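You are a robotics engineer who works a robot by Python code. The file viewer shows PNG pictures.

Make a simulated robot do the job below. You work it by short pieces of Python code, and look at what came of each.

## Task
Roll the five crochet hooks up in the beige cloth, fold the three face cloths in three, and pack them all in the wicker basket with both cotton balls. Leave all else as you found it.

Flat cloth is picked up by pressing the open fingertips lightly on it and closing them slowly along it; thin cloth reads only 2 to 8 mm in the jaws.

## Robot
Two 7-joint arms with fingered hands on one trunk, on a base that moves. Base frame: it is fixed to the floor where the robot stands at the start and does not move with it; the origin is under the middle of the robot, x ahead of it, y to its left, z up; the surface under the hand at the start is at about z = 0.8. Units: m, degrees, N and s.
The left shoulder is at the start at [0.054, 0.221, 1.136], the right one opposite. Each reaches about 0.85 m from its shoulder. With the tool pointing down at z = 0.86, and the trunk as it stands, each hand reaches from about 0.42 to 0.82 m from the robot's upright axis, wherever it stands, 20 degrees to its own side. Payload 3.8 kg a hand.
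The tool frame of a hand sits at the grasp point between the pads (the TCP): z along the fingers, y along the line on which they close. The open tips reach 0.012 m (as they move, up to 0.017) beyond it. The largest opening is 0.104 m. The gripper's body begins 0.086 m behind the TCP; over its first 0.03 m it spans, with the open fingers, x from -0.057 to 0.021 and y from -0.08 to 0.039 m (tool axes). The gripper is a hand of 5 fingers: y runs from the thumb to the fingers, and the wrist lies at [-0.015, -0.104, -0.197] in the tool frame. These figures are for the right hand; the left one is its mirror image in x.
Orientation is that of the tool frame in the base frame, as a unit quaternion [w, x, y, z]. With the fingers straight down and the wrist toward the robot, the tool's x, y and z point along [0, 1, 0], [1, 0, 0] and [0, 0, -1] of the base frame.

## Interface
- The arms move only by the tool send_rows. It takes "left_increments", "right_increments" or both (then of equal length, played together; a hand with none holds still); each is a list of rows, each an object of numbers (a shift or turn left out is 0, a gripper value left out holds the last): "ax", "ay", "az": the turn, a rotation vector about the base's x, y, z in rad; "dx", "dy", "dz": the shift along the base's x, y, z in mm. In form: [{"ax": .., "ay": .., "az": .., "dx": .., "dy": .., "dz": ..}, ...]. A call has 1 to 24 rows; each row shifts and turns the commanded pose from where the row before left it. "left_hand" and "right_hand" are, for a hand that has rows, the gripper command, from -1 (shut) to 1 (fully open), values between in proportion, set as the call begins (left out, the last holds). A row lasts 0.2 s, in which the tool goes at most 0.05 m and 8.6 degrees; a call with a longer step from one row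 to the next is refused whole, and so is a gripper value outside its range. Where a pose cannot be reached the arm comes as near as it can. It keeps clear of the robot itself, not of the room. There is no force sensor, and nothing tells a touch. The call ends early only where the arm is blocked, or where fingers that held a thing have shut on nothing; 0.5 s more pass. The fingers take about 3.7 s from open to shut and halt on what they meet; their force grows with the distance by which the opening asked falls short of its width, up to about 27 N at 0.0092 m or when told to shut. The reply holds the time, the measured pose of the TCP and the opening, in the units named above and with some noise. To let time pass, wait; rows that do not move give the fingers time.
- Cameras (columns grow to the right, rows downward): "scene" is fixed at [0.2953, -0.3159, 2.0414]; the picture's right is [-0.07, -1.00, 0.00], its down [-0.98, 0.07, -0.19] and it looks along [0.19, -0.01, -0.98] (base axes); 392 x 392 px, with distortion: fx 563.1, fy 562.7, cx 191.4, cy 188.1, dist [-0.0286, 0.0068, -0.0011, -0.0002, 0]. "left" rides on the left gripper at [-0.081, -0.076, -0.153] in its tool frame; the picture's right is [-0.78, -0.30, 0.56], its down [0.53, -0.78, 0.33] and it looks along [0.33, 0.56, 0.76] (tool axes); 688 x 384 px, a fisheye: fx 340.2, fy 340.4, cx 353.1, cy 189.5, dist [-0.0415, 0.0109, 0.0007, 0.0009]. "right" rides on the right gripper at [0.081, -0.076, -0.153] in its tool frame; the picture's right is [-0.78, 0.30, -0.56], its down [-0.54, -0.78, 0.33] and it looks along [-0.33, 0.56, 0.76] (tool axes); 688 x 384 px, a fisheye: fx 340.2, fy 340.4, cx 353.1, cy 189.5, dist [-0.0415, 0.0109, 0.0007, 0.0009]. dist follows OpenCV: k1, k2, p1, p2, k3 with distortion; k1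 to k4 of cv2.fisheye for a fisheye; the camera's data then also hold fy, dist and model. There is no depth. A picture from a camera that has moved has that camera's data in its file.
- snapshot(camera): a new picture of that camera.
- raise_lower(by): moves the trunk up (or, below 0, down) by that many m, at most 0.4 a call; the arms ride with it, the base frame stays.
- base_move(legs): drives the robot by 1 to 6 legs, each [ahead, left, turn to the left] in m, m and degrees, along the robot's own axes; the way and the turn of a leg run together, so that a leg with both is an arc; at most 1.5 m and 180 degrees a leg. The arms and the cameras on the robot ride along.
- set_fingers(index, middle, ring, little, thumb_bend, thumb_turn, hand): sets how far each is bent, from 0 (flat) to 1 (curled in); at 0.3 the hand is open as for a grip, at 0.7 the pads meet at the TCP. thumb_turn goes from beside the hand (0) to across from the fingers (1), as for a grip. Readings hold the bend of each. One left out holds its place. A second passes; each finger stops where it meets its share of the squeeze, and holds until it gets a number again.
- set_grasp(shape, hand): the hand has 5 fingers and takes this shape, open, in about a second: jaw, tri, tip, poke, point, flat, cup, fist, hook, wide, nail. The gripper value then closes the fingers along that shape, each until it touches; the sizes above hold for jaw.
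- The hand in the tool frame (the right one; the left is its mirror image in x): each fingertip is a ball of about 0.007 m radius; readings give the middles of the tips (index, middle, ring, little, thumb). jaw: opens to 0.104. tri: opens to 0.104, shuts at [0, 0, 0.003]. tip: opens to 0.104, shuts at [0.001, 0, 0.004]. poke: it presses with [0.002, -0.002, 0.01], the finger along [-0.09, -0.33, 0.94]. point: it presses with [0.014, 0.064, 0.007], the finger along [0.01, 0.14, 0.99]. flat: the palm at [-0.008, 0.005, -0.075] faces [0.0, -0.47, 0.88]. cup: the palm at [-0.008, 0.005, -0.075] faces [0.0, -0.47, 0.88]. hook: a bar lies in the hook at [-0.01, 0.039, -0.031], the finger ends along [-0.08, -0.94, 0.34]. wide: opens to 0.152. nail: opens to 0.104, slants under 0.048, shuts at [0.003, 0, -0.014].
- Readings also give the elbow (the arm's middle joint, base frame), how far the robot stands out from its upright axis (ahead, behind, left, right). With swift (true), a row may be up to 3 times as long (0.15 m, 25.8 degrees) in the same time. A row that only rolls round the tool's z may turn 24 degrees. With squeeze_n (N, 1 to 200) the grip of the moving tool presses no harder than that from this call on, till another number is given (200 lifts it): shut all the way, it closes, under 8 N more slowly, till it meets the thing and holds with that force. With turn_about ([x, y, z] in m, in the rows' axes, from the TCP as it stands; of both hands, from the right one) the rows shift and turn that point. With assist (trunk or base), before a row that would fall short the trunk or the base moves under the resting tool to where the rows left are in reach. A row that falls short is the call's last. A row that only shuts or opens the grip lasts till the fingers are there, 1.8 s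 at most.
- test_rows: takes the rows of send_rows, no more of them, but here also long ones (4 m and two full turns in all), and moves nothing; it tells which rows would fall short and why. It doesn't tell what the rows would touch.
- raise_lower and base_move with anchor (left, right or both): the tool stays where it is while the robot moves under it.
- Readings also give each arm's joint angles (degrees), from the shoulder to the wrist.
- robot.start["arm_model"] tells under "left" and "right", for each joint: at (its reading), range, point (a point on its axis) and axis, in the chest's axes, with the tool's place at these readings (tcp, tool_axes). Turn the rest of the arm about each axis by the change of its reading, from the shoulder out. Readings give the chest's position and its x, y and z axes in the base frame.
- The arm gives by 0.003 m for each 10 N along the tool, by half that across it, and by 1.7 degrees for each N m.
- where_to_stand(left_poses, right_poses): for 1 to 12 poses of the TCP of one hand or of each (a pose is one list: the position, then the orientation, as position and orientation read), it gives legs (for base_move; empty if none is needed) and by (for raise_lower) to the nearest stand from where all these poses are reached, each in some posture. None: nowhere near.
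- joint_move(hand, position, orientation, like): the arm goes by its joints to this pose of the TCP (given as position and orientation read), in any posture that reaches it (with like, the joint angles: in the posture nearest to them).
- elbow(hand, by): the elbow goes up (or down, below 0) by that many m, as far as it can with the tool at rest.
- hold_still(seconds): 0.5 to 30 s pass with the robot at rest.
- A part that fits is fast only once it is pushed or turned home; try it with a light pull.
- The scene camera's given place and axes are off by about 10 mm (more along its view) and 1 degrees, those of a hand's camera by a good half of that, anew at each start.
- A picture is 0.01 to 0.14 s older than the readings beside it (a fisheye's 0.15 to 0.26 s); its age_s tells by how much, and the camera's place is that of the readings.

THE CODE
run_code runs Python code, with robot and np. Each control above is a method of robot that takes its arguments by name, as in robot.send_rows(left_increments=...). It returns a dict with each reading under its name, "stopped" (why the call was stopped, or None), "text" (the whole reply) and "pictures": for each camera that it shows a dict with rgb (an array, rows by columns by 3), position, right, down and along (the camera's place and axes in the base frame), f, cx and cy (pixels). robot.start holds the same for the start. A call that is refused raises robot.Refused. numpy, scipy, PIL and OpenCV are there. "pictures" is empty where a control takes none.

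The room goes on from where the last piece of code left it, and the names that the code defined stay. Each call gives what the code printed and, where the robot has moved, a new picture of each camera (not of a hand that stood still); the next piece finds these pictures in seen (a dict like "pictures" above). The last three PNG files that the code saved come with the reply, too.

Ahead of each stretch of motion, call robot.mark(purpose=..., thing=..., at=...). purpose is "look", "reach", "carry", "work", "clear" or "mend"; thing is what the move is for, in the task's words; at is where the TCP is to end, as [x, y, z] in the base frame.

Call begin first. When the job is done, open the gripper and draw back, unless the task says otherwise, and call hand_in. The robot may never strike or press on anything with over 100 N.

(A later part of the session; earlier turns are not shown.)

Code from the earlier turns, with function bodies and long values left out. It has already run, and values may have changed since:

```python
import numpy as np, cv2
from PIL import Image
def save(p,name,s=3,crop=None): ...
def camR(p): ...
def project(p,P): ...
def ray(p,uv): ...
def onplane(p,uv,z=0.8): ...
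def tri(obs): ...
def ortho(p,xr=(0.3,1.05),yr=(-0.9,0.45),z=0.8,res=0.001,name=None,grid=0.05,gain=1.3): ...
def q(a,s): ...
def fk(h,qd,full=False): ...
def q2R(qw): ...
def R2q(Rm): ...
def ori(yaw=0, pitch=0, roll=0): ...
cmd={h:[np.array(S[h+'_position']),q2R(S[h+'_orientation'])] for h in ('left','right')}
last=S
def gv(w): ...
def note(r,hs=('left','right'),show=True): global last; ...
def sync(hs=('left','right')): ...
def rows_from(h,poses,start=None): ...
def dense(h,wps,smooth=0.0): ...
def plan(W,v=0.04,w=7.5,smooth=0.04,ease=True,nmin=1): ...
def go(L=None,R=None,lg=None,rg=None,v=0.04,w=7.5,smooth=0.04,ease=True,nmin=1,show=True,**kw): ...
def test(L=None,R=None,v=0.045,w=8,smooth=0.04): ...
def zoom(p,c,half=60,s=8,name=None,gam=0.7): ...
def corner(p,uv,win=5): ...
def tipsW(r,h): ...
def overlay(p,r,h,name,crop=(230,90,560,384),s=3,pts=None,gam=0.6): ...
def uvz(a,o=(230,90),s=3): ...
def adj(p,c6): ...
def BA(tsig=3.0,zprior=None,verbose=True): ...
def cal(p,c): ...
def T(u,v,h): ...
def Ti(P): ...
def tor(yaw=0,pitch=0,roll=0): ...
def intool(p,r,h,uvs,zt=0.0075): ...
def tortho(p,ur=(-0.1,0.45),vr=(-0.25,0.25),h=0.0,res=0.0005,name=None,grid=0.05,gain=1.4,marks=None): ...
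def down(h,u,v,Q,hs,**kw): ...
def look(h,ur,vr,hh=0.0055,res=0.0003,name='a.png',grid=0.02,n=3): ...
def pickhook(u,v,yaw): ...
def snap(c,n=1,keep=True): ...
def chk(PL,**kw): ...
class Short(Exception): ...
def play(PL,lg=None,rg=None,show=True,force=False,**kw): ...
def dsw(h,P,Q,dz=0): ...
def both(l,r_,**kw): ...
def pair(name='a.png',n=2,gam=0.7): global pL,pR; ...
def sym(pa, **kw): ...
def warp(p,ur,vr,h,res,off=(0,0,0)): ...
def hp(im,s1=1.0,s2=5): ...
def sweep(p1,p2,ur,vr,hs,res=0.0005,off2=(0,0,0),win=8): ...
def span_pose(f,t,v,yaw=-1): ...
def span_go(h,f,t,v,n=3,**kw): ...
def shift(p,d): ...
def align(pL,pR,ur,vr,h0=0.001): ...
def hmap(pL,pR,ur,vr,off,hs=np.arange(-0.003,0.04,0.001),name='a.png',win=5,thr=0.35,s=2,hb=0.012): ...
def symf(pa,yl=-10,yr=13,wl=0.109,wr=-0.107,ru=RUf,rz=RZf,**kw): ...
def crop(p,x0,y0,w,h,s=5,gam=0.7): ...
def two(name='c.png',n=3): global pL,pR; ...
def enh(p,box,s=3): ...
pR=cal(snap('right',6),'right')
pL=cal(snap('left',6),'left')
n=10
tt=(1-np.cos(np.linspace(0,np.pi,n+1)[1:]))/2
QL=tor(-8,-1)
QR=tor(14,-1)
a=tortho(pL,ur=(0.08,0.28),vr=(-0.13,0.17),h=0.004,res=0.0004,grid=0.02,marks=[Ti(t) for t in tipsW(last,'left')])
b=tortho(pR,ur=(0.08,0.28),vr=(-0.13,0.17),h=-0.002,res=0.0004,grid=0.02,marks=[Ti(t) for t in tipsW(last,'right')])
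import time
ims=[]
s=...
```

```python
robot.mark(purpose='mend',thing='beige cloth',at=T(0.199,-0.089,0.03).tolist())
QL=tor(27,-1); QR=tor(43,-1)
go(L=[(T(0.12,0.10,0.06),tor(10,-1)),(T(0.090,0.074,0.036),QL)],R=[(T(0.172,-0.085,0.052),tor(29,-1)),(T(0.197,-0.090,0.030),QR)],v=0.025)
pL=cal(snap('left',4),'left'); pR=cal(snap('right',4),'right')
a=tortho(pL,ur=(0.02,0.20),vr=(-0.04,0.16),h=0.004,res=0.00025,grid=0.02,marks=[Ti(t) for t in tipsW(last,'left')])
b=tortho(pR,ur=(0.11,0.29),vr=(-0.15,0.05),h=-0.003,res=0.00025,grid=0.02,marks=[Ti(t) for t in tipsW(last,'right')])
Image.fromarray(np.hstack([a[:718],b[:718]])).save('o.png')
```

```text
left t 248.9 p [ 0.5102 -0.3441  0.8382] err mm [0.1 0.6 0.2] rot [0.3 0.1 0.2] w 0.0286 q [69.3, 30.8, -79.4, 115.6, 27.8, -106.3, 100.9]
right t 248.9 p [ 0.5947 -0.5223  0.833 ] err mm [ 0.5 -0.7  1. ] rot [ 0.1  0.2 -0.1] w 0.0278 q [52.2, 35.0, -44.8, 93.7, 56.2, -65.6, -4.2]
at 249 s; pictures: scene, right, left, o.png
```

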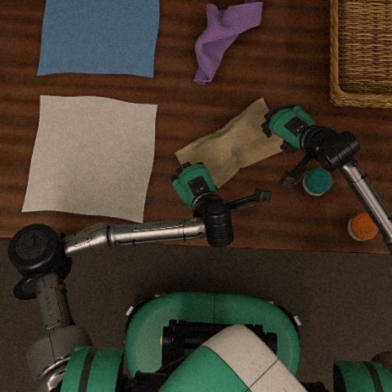

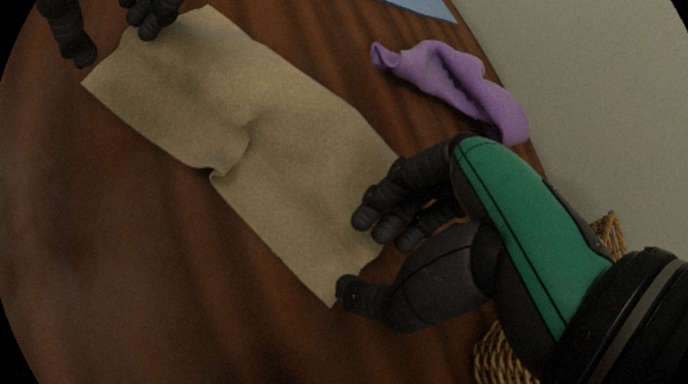

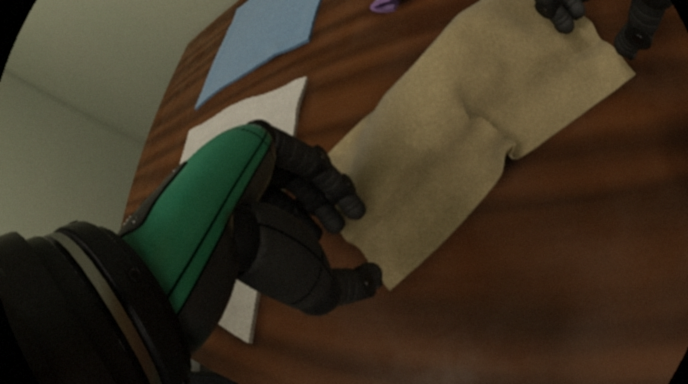

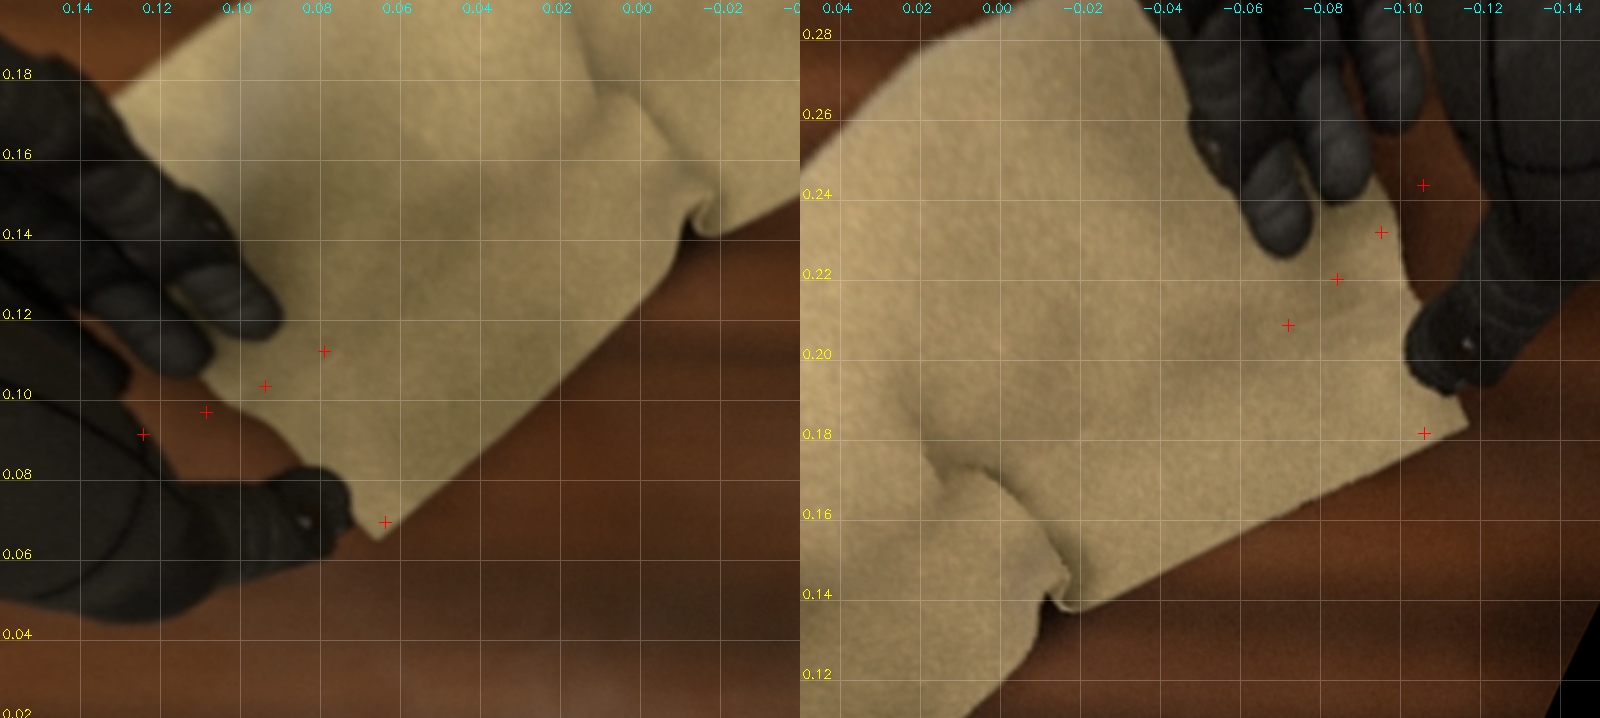

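```python
QL=tor(28,-1); QR=tor(42,-1)
PL0=(0.0925,0.0655); PR0=(0.1925,-0.0905)
both([((0.091,0.070,0.030),QL),((0.092,0.067,0.023),QL),((*PL0,0.016),QL),((*PL0,0.0115),QL)],[((0.195,-0.090,0.023),QR),((0.193,-0.0905,0.015),QR),((*PR0,0.007),QR),((*PR0,0.002),QR)],lg=gv(0.022),rg=gv(0.022))
for h in ('left','right'): print([Ti(t).round(4).tolist() for t in tipsW(last,h)])
```

```text
left t 250.3 p [ 0.5117 -0.3532  0.8145] err mm [0.3 0.3 1. ] rot [ 0.3  0.1 -0.1] w 0.0197 q [67.5, 28.5, -81.0, 112.0, 25.2, -104.6, 102.1]
right t 250.3 p [ 0.5897 -0.5218  0.8051] err mm [ 0.1 -0.3  1.1] rot [ 0.1  0.1 -0.1] w 0.0197 q [49.2, 35.1, -45.6, 93.3, 53.9, -62.4, -3.6]
[[0.1103, 0.069, 0.0096], [0.104, 0.0835, 0.0081], [0.0968, 0.0989, 0.0132], [0.0904, 0.1137, 0.0249], [0.0767, 0.0576, 0.0094]]
[[0.2013, -0.0739, -0.0003], [0.2134, -0.0872, -0.0002], [0.2245, -0.0992, 0.0017], [0.2362, -0.1082, 0.0153], [0.18, -0.102, -0.0002]]
at 250 s; pictures: scene, right, left
```

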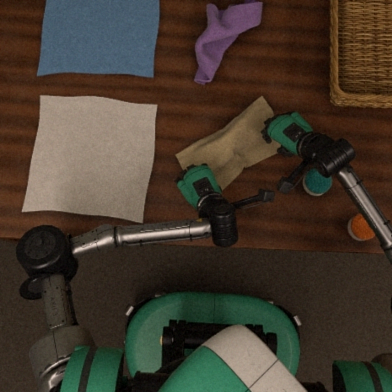

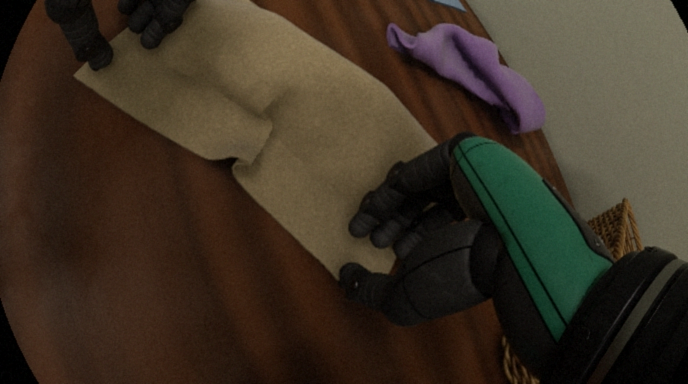

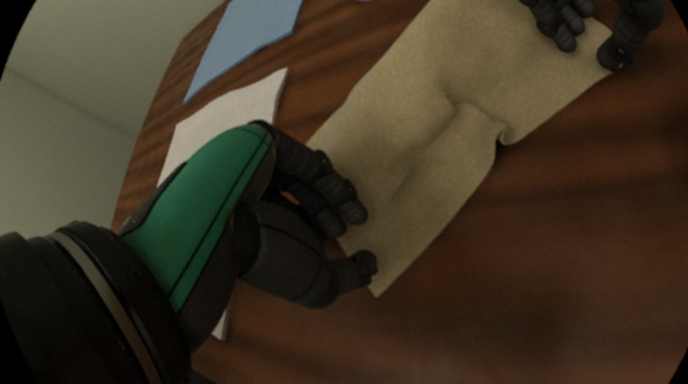

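```python
def press_close(P,Q,h0,base,target=2.3,close=0.002,n=7,dn=(0,0),**kw):
    # P,Q,h0,base: dicts per hand; go to h0, correct to the target pressing, then shut
    hs=list(P); H=dict(h0)
    for it in range(3):
        play({h:[(T(*P[h],H[h]),Q[h])] for h in hs},show=False)
        e={h:(last[h+'_position'][2]-cmd[h][0][2])*1000-base[h] for h in hs}; print('press',{h:round(e[h],1) for h in hs},{h:round(H[h],4) for h in hs})
        ok=all(e[h]>0.8 for h in hs)
        for h in hs: H[h]+=(e[h]-target)/1000 if e[h]>0.5 else -0.003
        if ok: break
    g={('lg' if h=='left' else 'rg'):gv(close) for h in hs}
    def row(h,i):
        t=min(i+1,n-2)/(n-2); d=Q[h][:,1]*(dn[0] if h=='left' else dn[1])*t; d[2]=0
        return (T(*P[h],H[h])+d,Q[h])
    play({h:[row(h,i) for i in range(n)] for h in hs},**g,**kw)
    for h in hs: print(h,last[h+'_fingertips'])
press_close({'left':PL0,'right':PR0},{'left':QL,'right':QR},{'left':0.010,'right':-0.0003},{'left':0.2,'right':0.8},n=6,dn=(-0.003,-0.003))
pair('pair.png')
```

```text
press {'left': np.float64(2.0), 'right': np.float64(2.6)} {'left': 0.01, 'right': -0.0003}
left t 256.1 p [ 0.5097 -0.3542  0.8136] err mm [1.1 0.3 1.9] rot [ 0.3  0.1 -0.1] w 0.0 q [67.3, 28.4, -81.1, 112.2, 25.0, -104.8, 102.3]
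right t 256.1 p [ 0.588  -0.5228  0.8046] err mm [0.8 0.4 2.6] rot [ 0.2 -0.1 -0.1] w 0.0 q [48.8, 35.5, -45.4, 93.9, 53.8, -62.1, -3.5]
left [[-0.0073, 0.0013, 0.0028], [0.0104, 0.0005, 0.0037], [0.0275, -0.0001, 0.0006], [0.0426, 0.0023, -0.0125], [0.0008, 0.0016, 0.0025]]
right [[0.0067, 0.0041, 0.0035], [-0.01, -0.0022, 0.0026], [-0.0277, 0.0001, -0.0003], [-0.0424, 0.0021, -0.012], [-0.0009, 0.0006, 0.0011]]
at 256 s; pictures: scene, right, left, pair.png
```

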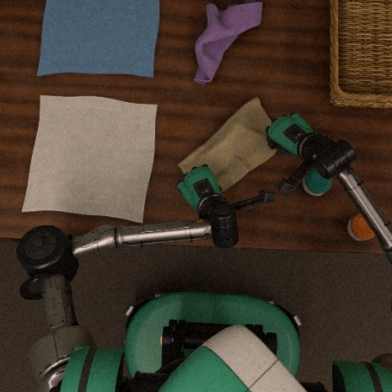

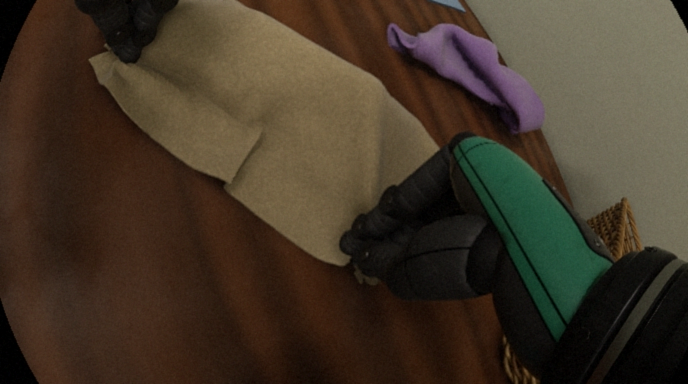

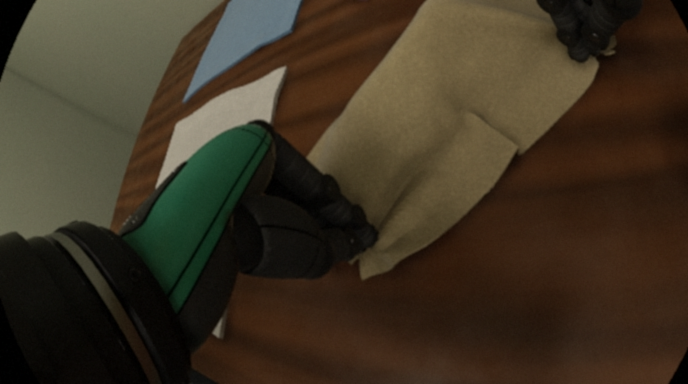

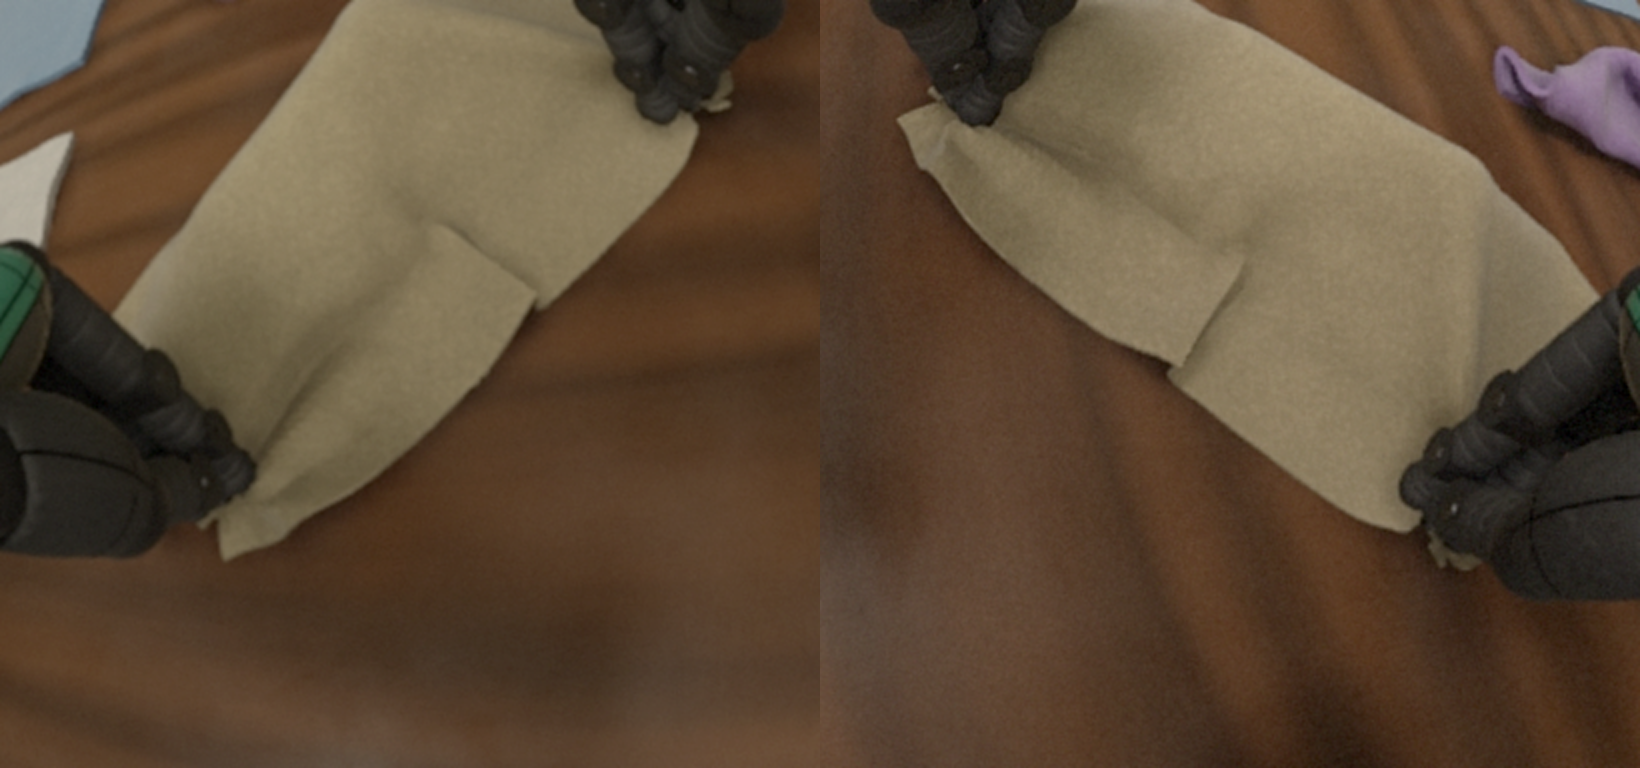

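```python
pl=Ti(cmd['left'][0]); pr=Ti(cmd['right'][0])
both([((pl[0]-0.001*i,pl[1]+0.001*i,h),QL) for i,h in enumerate((0.015,0.023,0.032))],[((pr[0]+0.001*i,pr[1]-0.001*i,h),QR) for i,h in enumerate((0.005,0.013,0.022))])
for h in ('left','right'): print(h,last[h+'_fingertips'])
pair('pair.png')
```

```text
left t 257.1 p [ 0.5072 -0.3521  0.8343] err mm [0.3 0.2 0.3] rot [ 0.3  0.1 -0.1] w 0.0 q [68.3, 28.9, -79.1, 114.5, 26.7, -107.4, 101.5]
right t 257.1 p [ 0.5891 -0.5252  0.8252] err mm [0.2 0.2 1.2] rot [-0.   0.1 -0.2] w 0.0 q [50.5, 35.9, -44.6, 95.0, 55.0, -64.8, -2.9]
left [[-0.0073, 0.0013, 0.0028], [0.0104, 0.0005, 0.0037], [0.0275, -0.0001, 0.0006], [0.0426, 0.0023, -0.0125], [0.0008, 0.0016, 0.0025]]
right [[0.0068, 0.0042, 0.0051], [-0.01, -0.0022, 0.0026], [-0.0277, 0.0001, -0.0003], [-0.0424, 0.0021, -0.012], [-0.0009, 0.0006, 0.0011]]
at 257 s; pictures: scene, right, left, pair.png
```

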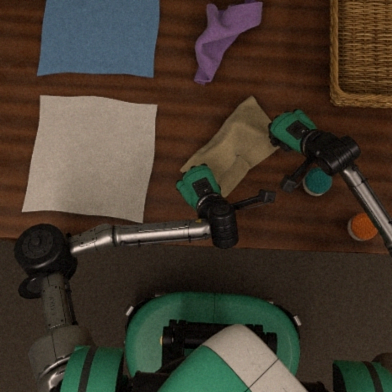

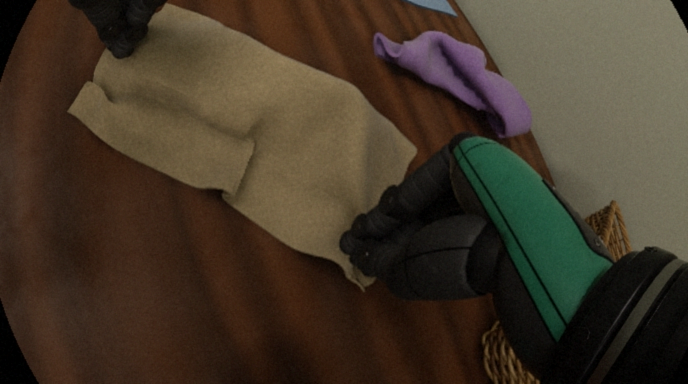

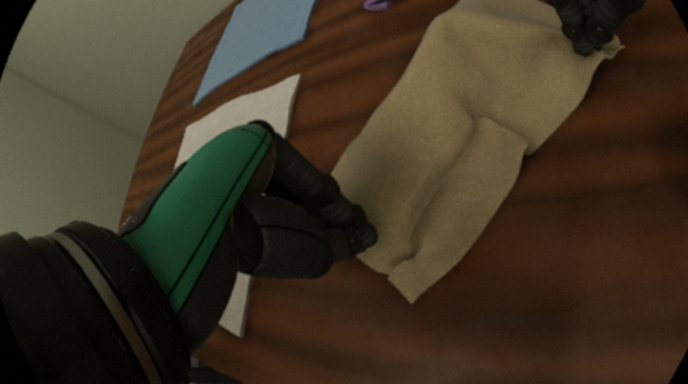

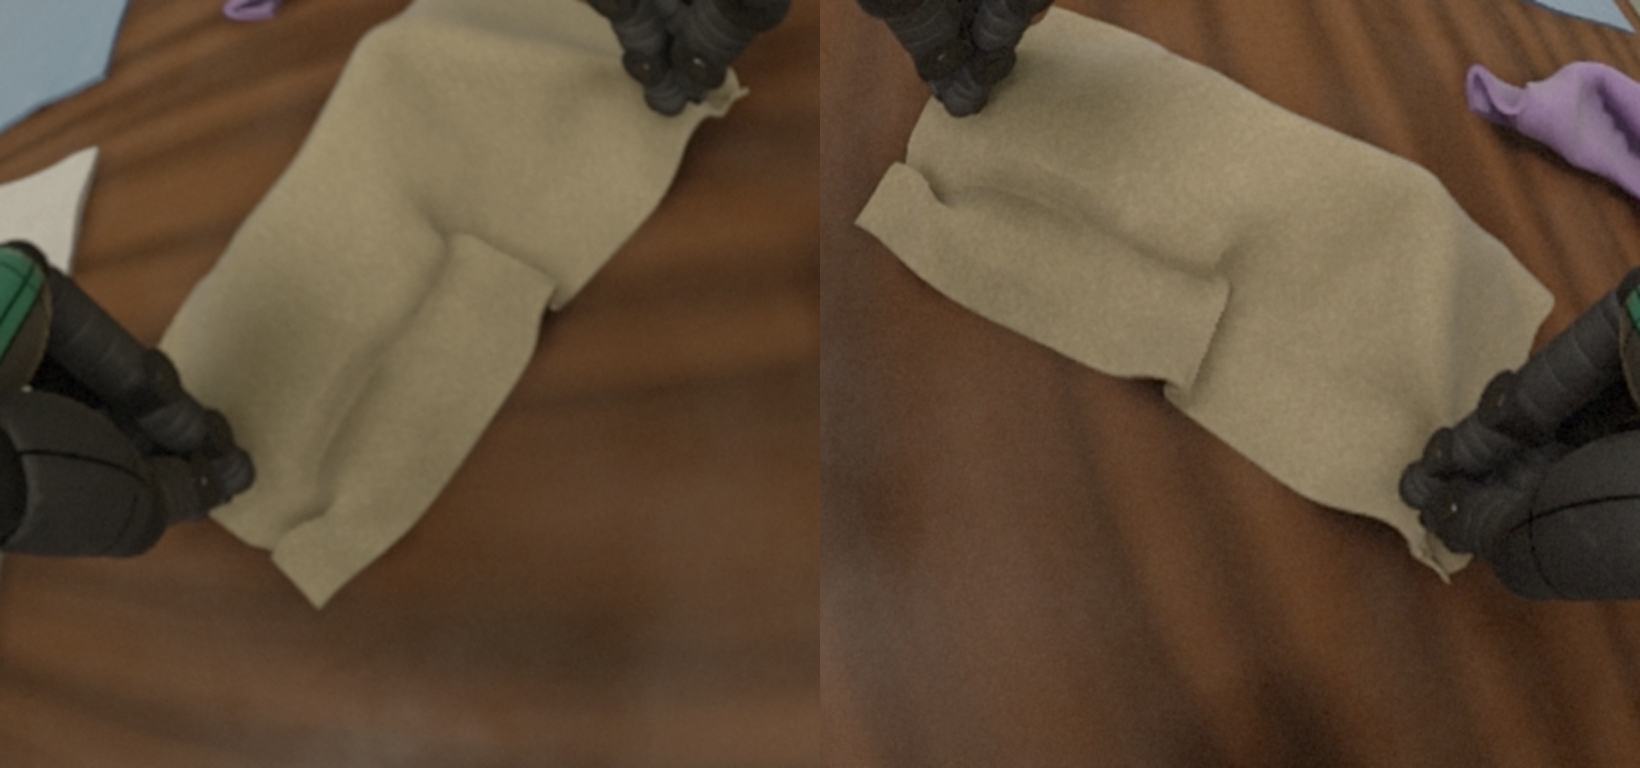

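```python
pL=cal(snap('left',8),'left'); pR=cal(snap('right',8),'right')
Image.fromarray(np.vstack([np.hstack([crop(pL,540,0,140,100,s=6),crop(pR,310,210,140,100,s=6)]),np.hstack([crop(pL,430,90,140,100,s=6),crop(pR,170,110,140,100,s=6)])])).save('c.png')
s=cal(snap('scene',8),'scene'); tortho(s,ur=(0.0,0.36),vr=(-0.2,0.2),h=0.012,res=0.0004,grid=0.02,name='s.png')
```

```text
at 258 s; pictures: c.png, s.png
```

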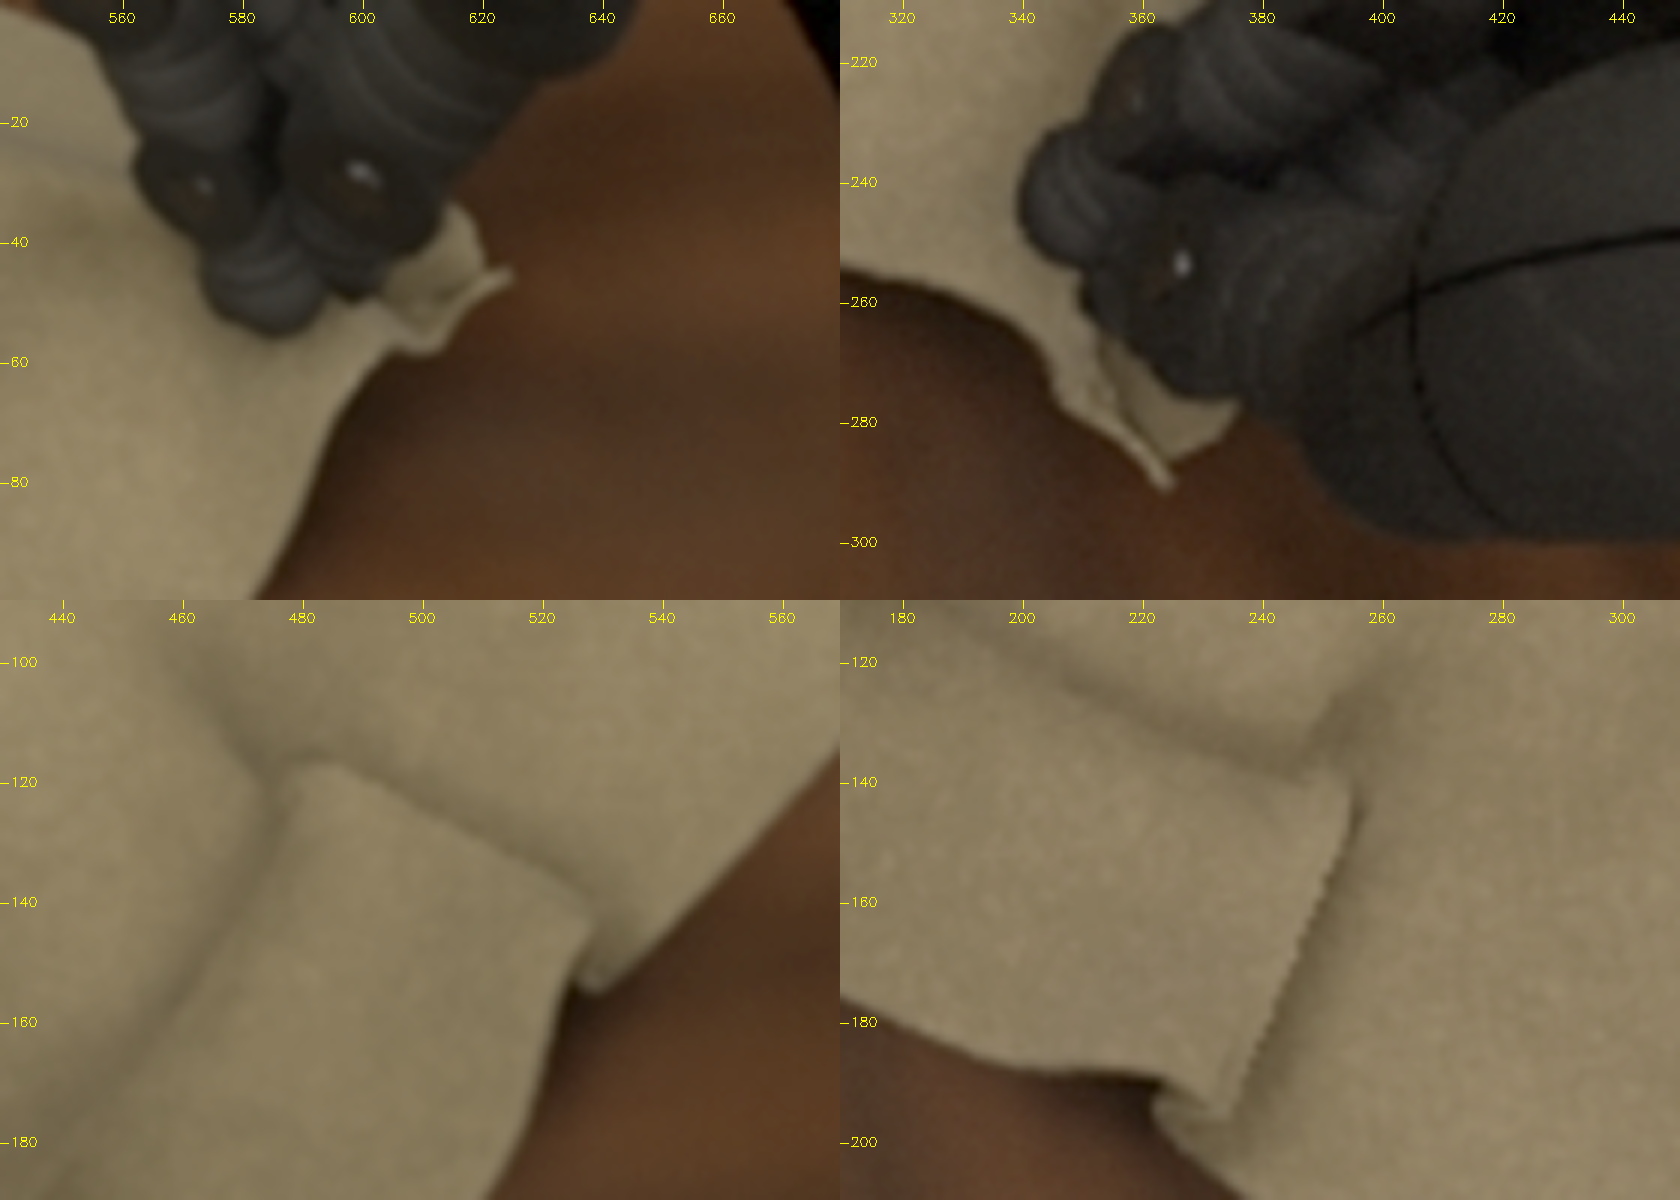

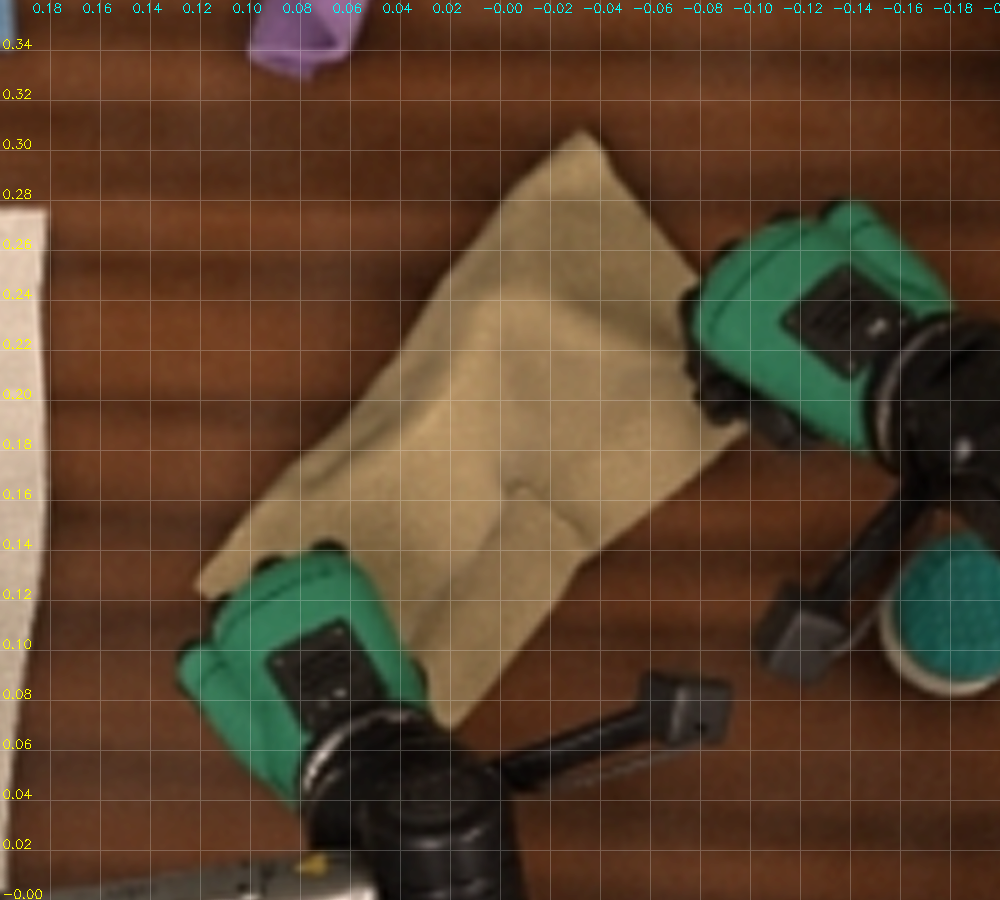

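```python
robot.mark(purpose='mend',thing='beige cloth',at=T(0.09,-0.088,0.022).tolist())
go(L=[(T(0.095,0.085,0.062),tor(15,-2)),(T(0.11,0.125,0.065),tor(-8,-2))],R=[(T(0.14,-0.098,0.022),tor(28,-3)),(T(0.09,-0.090,0.022),tor(16,-5))],lg=gv(0.034),v=0.012,nmin=9)
print(last['right_fingertips'])
pair('pair.png')
s=cal(snap('scene',6),'scene'); tortho(s,ur=(0.0,0.36),vr=(-0.2,0.2),h=0.012,res=0.0005,grid=0.02,name='s.png')
```

```text
left t 260.1 p [ 0.5372 -0.297   0.8678] err mm [ 0.4 -0.1  0.8] rot [ 0.3 -0.1  0.3] w 0.0346 q [72.1, 53.1, -75.7, 124.3, 37.8, -74.9, 65.2]
right t 260.1 p [ 0.4881 -0.5078  0.8247] err mm [-0.  -0.6  0.7] rot [0.  0.4 0.1] w 0.0 q [33.0, 43.9, -43.9, 126.1, 23.3, -73.9, 41.4]
[[0.0066, 0.0074, 0.0052], [-0.0107, -0.0003, 0.0022], [-0.0269, 0.0035, -0.0001], [-0.042, 0.0055, -0.0119], [0.001, -0.0013, 0.0002]]
at 260 s; pictures: scene, right, left, pair.png, s.png
```

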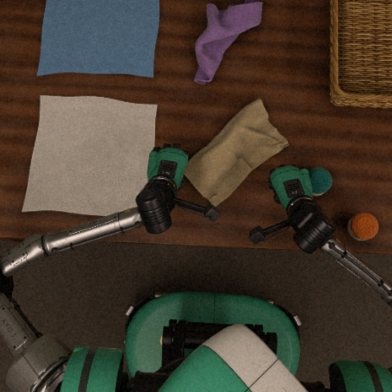

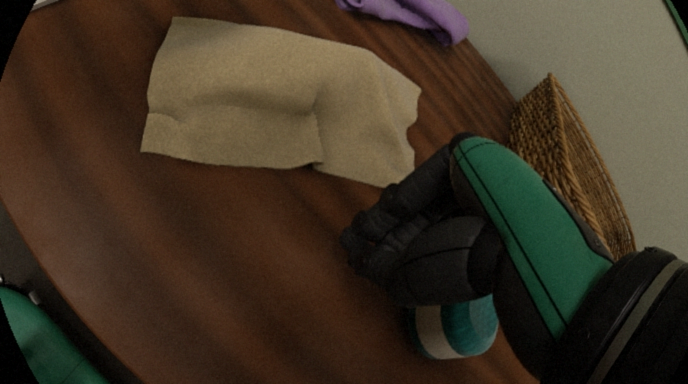

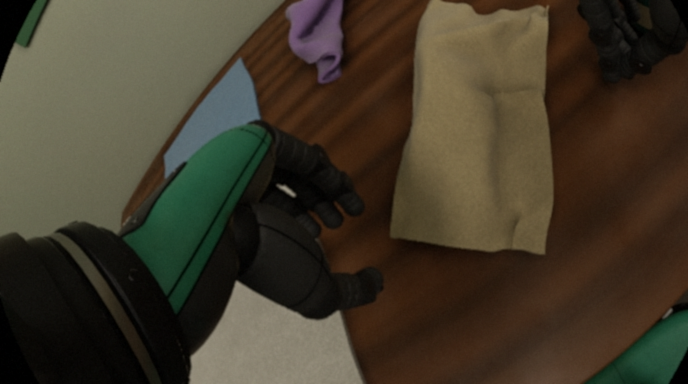

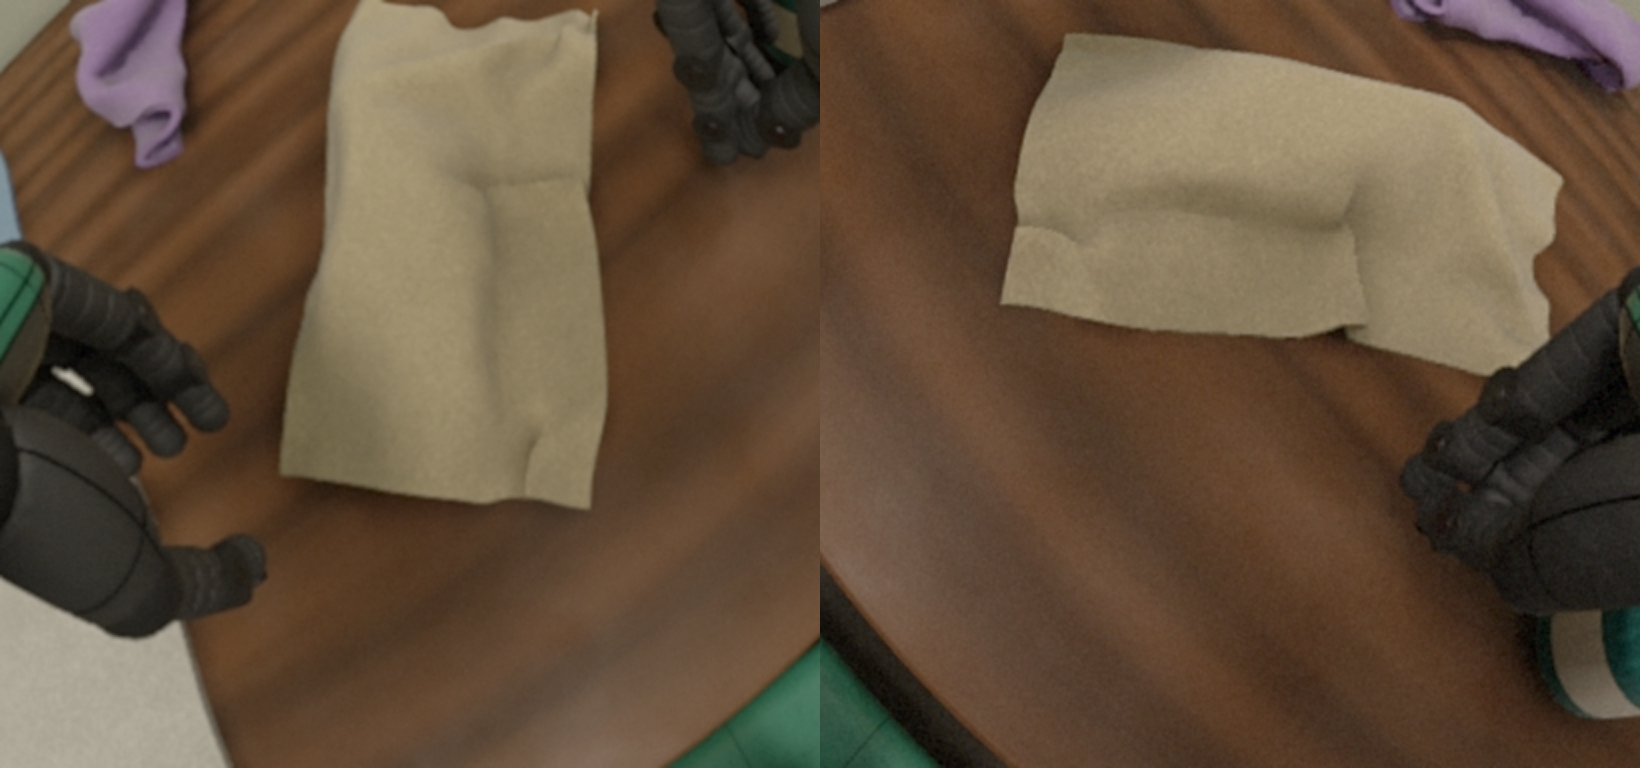

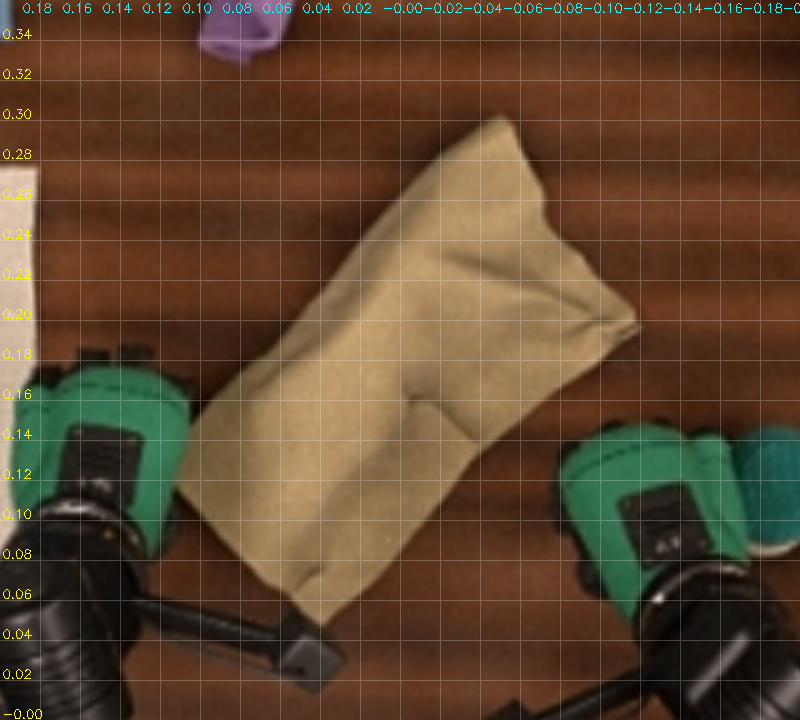

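```python
robot.mark(purpose='mend',thing='beige cloth',at=T(0.175,-0.102,0.002).tolist())
def tcp_for(h,fu,fv,yaw,half=0.024):
    y=np.array([np.cos(np.radians(yaw)),np.sin(np.radians(yaw))]); x=np.array([-y[1],y[0]])
    return np.array([fu,fv])-half*y-(0.0025 if h=='left' else -0.0025)*x
FL=np.array([0.079,0.039]); FR=np.array([0.191,-0.086])
pl=tcp_for('left',*FL,10); pr=tcp_for('right',*FR,48); print(pl,pr)
go(L=[(T(0.07,0.075,0.058),tor(2,0)),(T(*pl,0.035),tor(10,1))],R=[(T(0.13,-0.09,0.045),tor(30,0)),(T(*pr,0.028),tor(48,1))],rg=gv(0.034),v=0.025,nmin=7)
pL=cal(snap('left',4),'left'); pR=cal(snap('right',4),'right')
a=tortho(pL,ur=(0.0,0.18),vr=(-0.06,0.14),h=0.004,res=0.00025,grid=0.02,marks=[Ti(t) for t in tipsW(last,'left')])
b=tortho(pR,ur=(0.11,0.29),vr=(-0.15,0.05),h=-0.003,res=0.00025,grid=0.02,marks=[Ti(t) for t in tipsW(last,'right')])
Image.fromarray(np.hstack([a[:718],b[:718]])).save('o.png')
```

```text
[0.05579873 0.03237042] [ 0.173083   -0.10216265]
left t 262.2 p [ 0.4711 -0.3818  0.8372] err mm [ 0.5 -0.4  0.2] rot [ 0.2  0.1 -0.2] w 0.0346 q [69.7, 30.2, -81.8, 120.6, 28.9, -99.6, 91.8]
right t 262.2 p [ 0.5691 -0.5305  0.8307] err mm [ 0.3 -0.1  0.7] rot [ 0.1  0.3 -0.4] w 0.0343 q [50.4, 38.1, -44.0, 97.1, 60.2, -67.8, -8.8]
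at 262 s; pictures: scene, right, left, o.png
```

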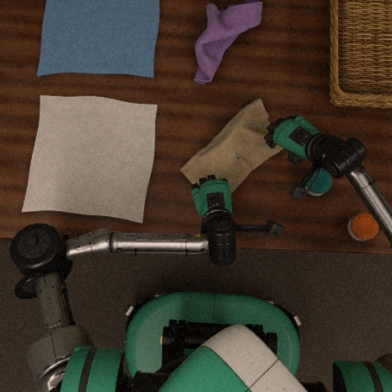

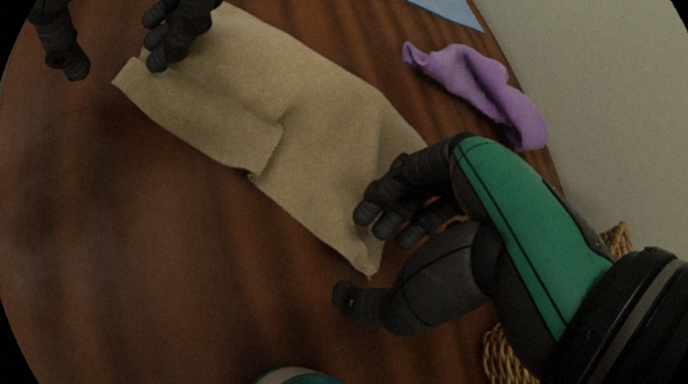

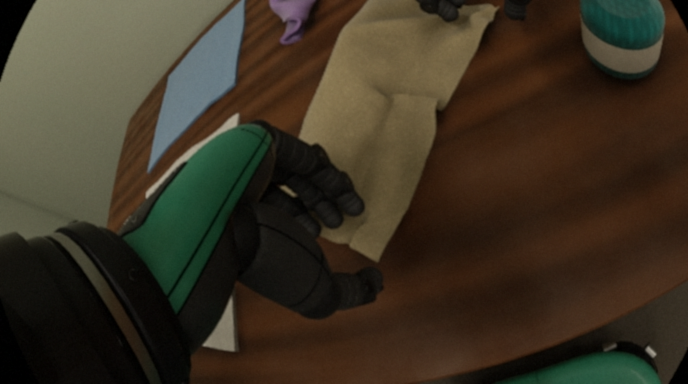

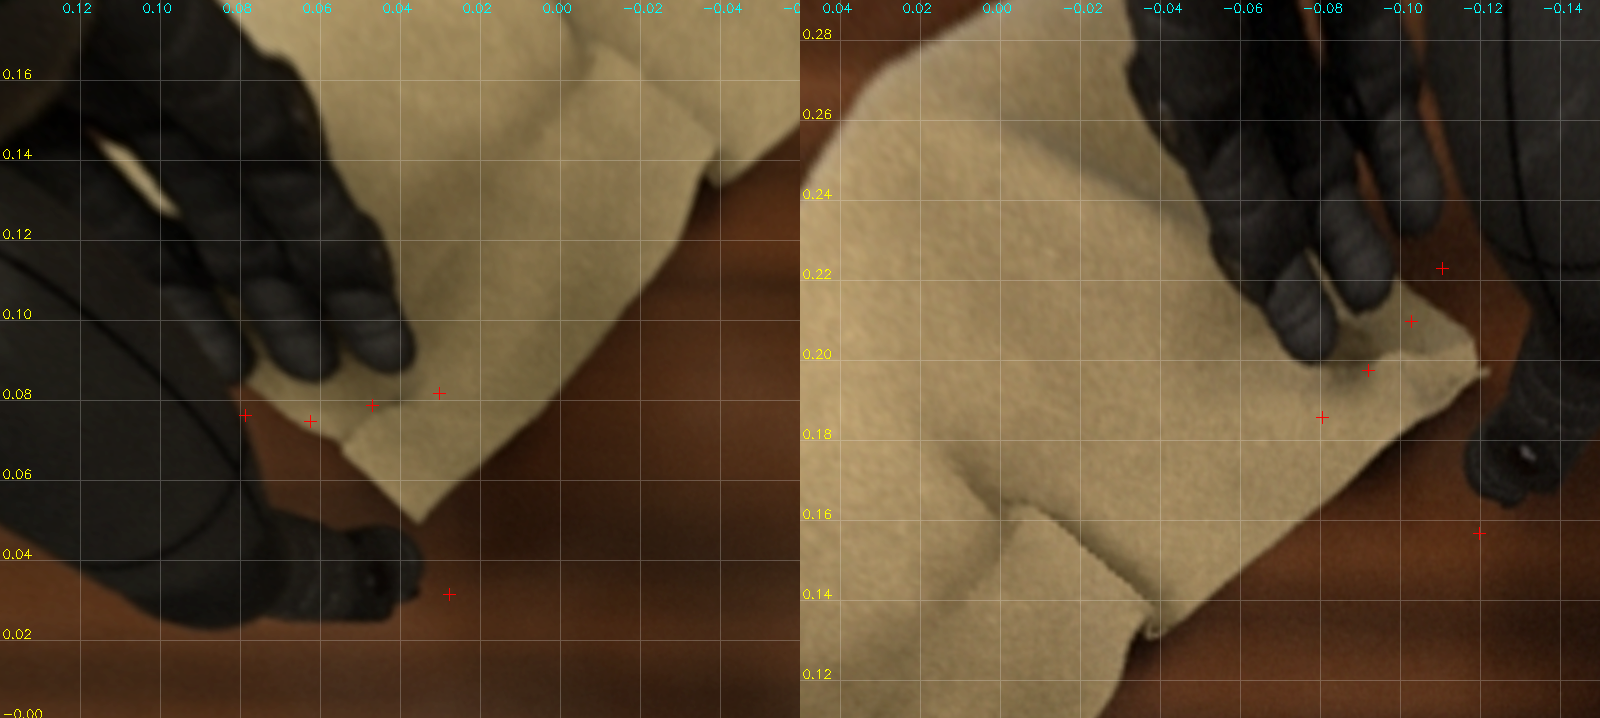

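```python
FL=np.array([0.074,0.033]); pl=tcp_for('left',*FL,10)
both([((*pl,h),tor(10,1)) for h in (0.027,0.018,0.013,0.0112)],[((*pr,h),tor(48,1)) for h in (0.019,0.009,0.003,0.001)])
for h in ('left','right'): print([Ti(t).round(4).tolist() for t in tipsW(last,h)])
```

```text
left t 263.4 p [ 0.4655 -0.3869  0.8141] err mm [ 0.6 -0.2  0.9] rot [0.2 0.1 0.2] w 0.0348 q [67.4, 29.1, -83.9, 118.9, 25.7, -98.3, 93.4]
right t 263.4 p [ 0.5696 -0.5304  0.805 ] err mm [0.8 0.  2. ] rot [ 0.1 -0.  -0.4] w 0.0343 q [48.3, 37.5, -44.8, 95.2, 58.9, -64.6, -10.3]
[[0.0768, 0.0244, 0.0075], [0.0735, 0.041, 0.0073], [0.0695, 0.0566, 0.0104], [0.0708, 0.0729, 0.0241], [0.0266, 0.0216, 0.0097]]
[[0.186, -0.0803, -0.0015], [0.1978, -0.092, -0.0015], [0.2102, -0.1028, 0.003], [0.2233, -0.1104, 0.0147], [0.1571, -0.1198, -0.0001]]
at 263 s; pictures: scene, right, left
```

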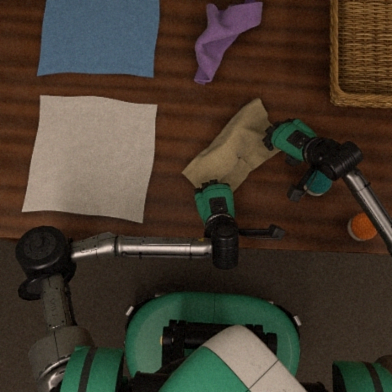

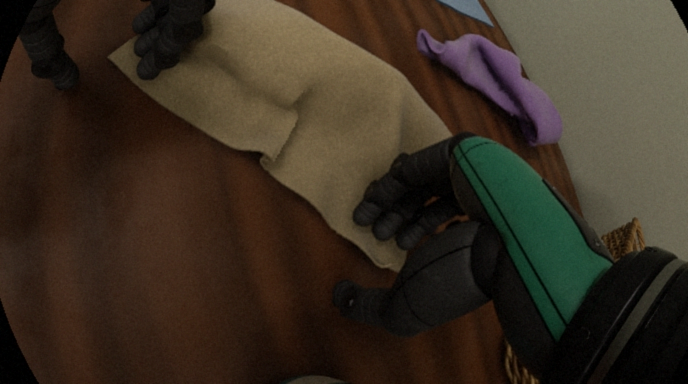

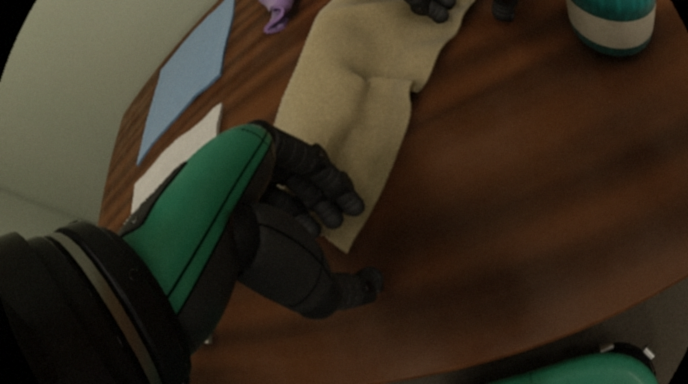

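```python
robot.mark(purpose='mend',thing='beige cloth',at=T(0.048,-0.087,0.005).tolist())
M0=(FL+FR)/2; d0=FL-FR; A0=np.degrees(np.arctan2(-d0[0],d0[1])); S0=np.linalg.norm(d0); print(M0,A0,S0)
M1=np.array([0.070,0.010])
def drag(t):
    A=A0*(1-t); S=S0+(0.195-S0)*min(1,t*1.5); M=M0+(M1-M0)*t
    a=np.array([-np.sin(np.radians(A)),np.cos(np.radians(A))])
    yl=10-33*t; yr=48-38*t
    return ((*tcp_for('left',*(M+a*S/2),yl),0.0102+0.0004*t),tor(yl,1)),((*tcp_for('right',*(M-a*S/2),yr),0.0008+0.004*t),tor(yr,1))
R_=[drag(t) for t in (0.04,0.11,0.19,0.27,0.35,0.43,0.5)]
both([r_[0] for r_ in R_],[r_[1] for r_ in R_])
pair('pair.png')
```

```text
[ 0.1325 -0.0265] 44.51445416999187 0.16688319268278637
left t 265.3 p [ 0.463  -0.3347  0.8147] err mm [ 0.3 -1.4  2.3] rot [ 0.2 -0.  -0. ] w 0.034 q [69.1, 46.5, -85.3, 129.2, 28.4, -81.5, 78.4]
right t 265.3 p [ 0.5105 -0.5249  0.8065] err mm [-0.1  0.2  1.7] rot [ 0.3 -0.   0. ] w 0.0343 q [38.8, 44.6, -44.0, 115.1, 40.6, -67.9, 21.8]
at 265 s; pictures: scene, right, left, pair.png
```

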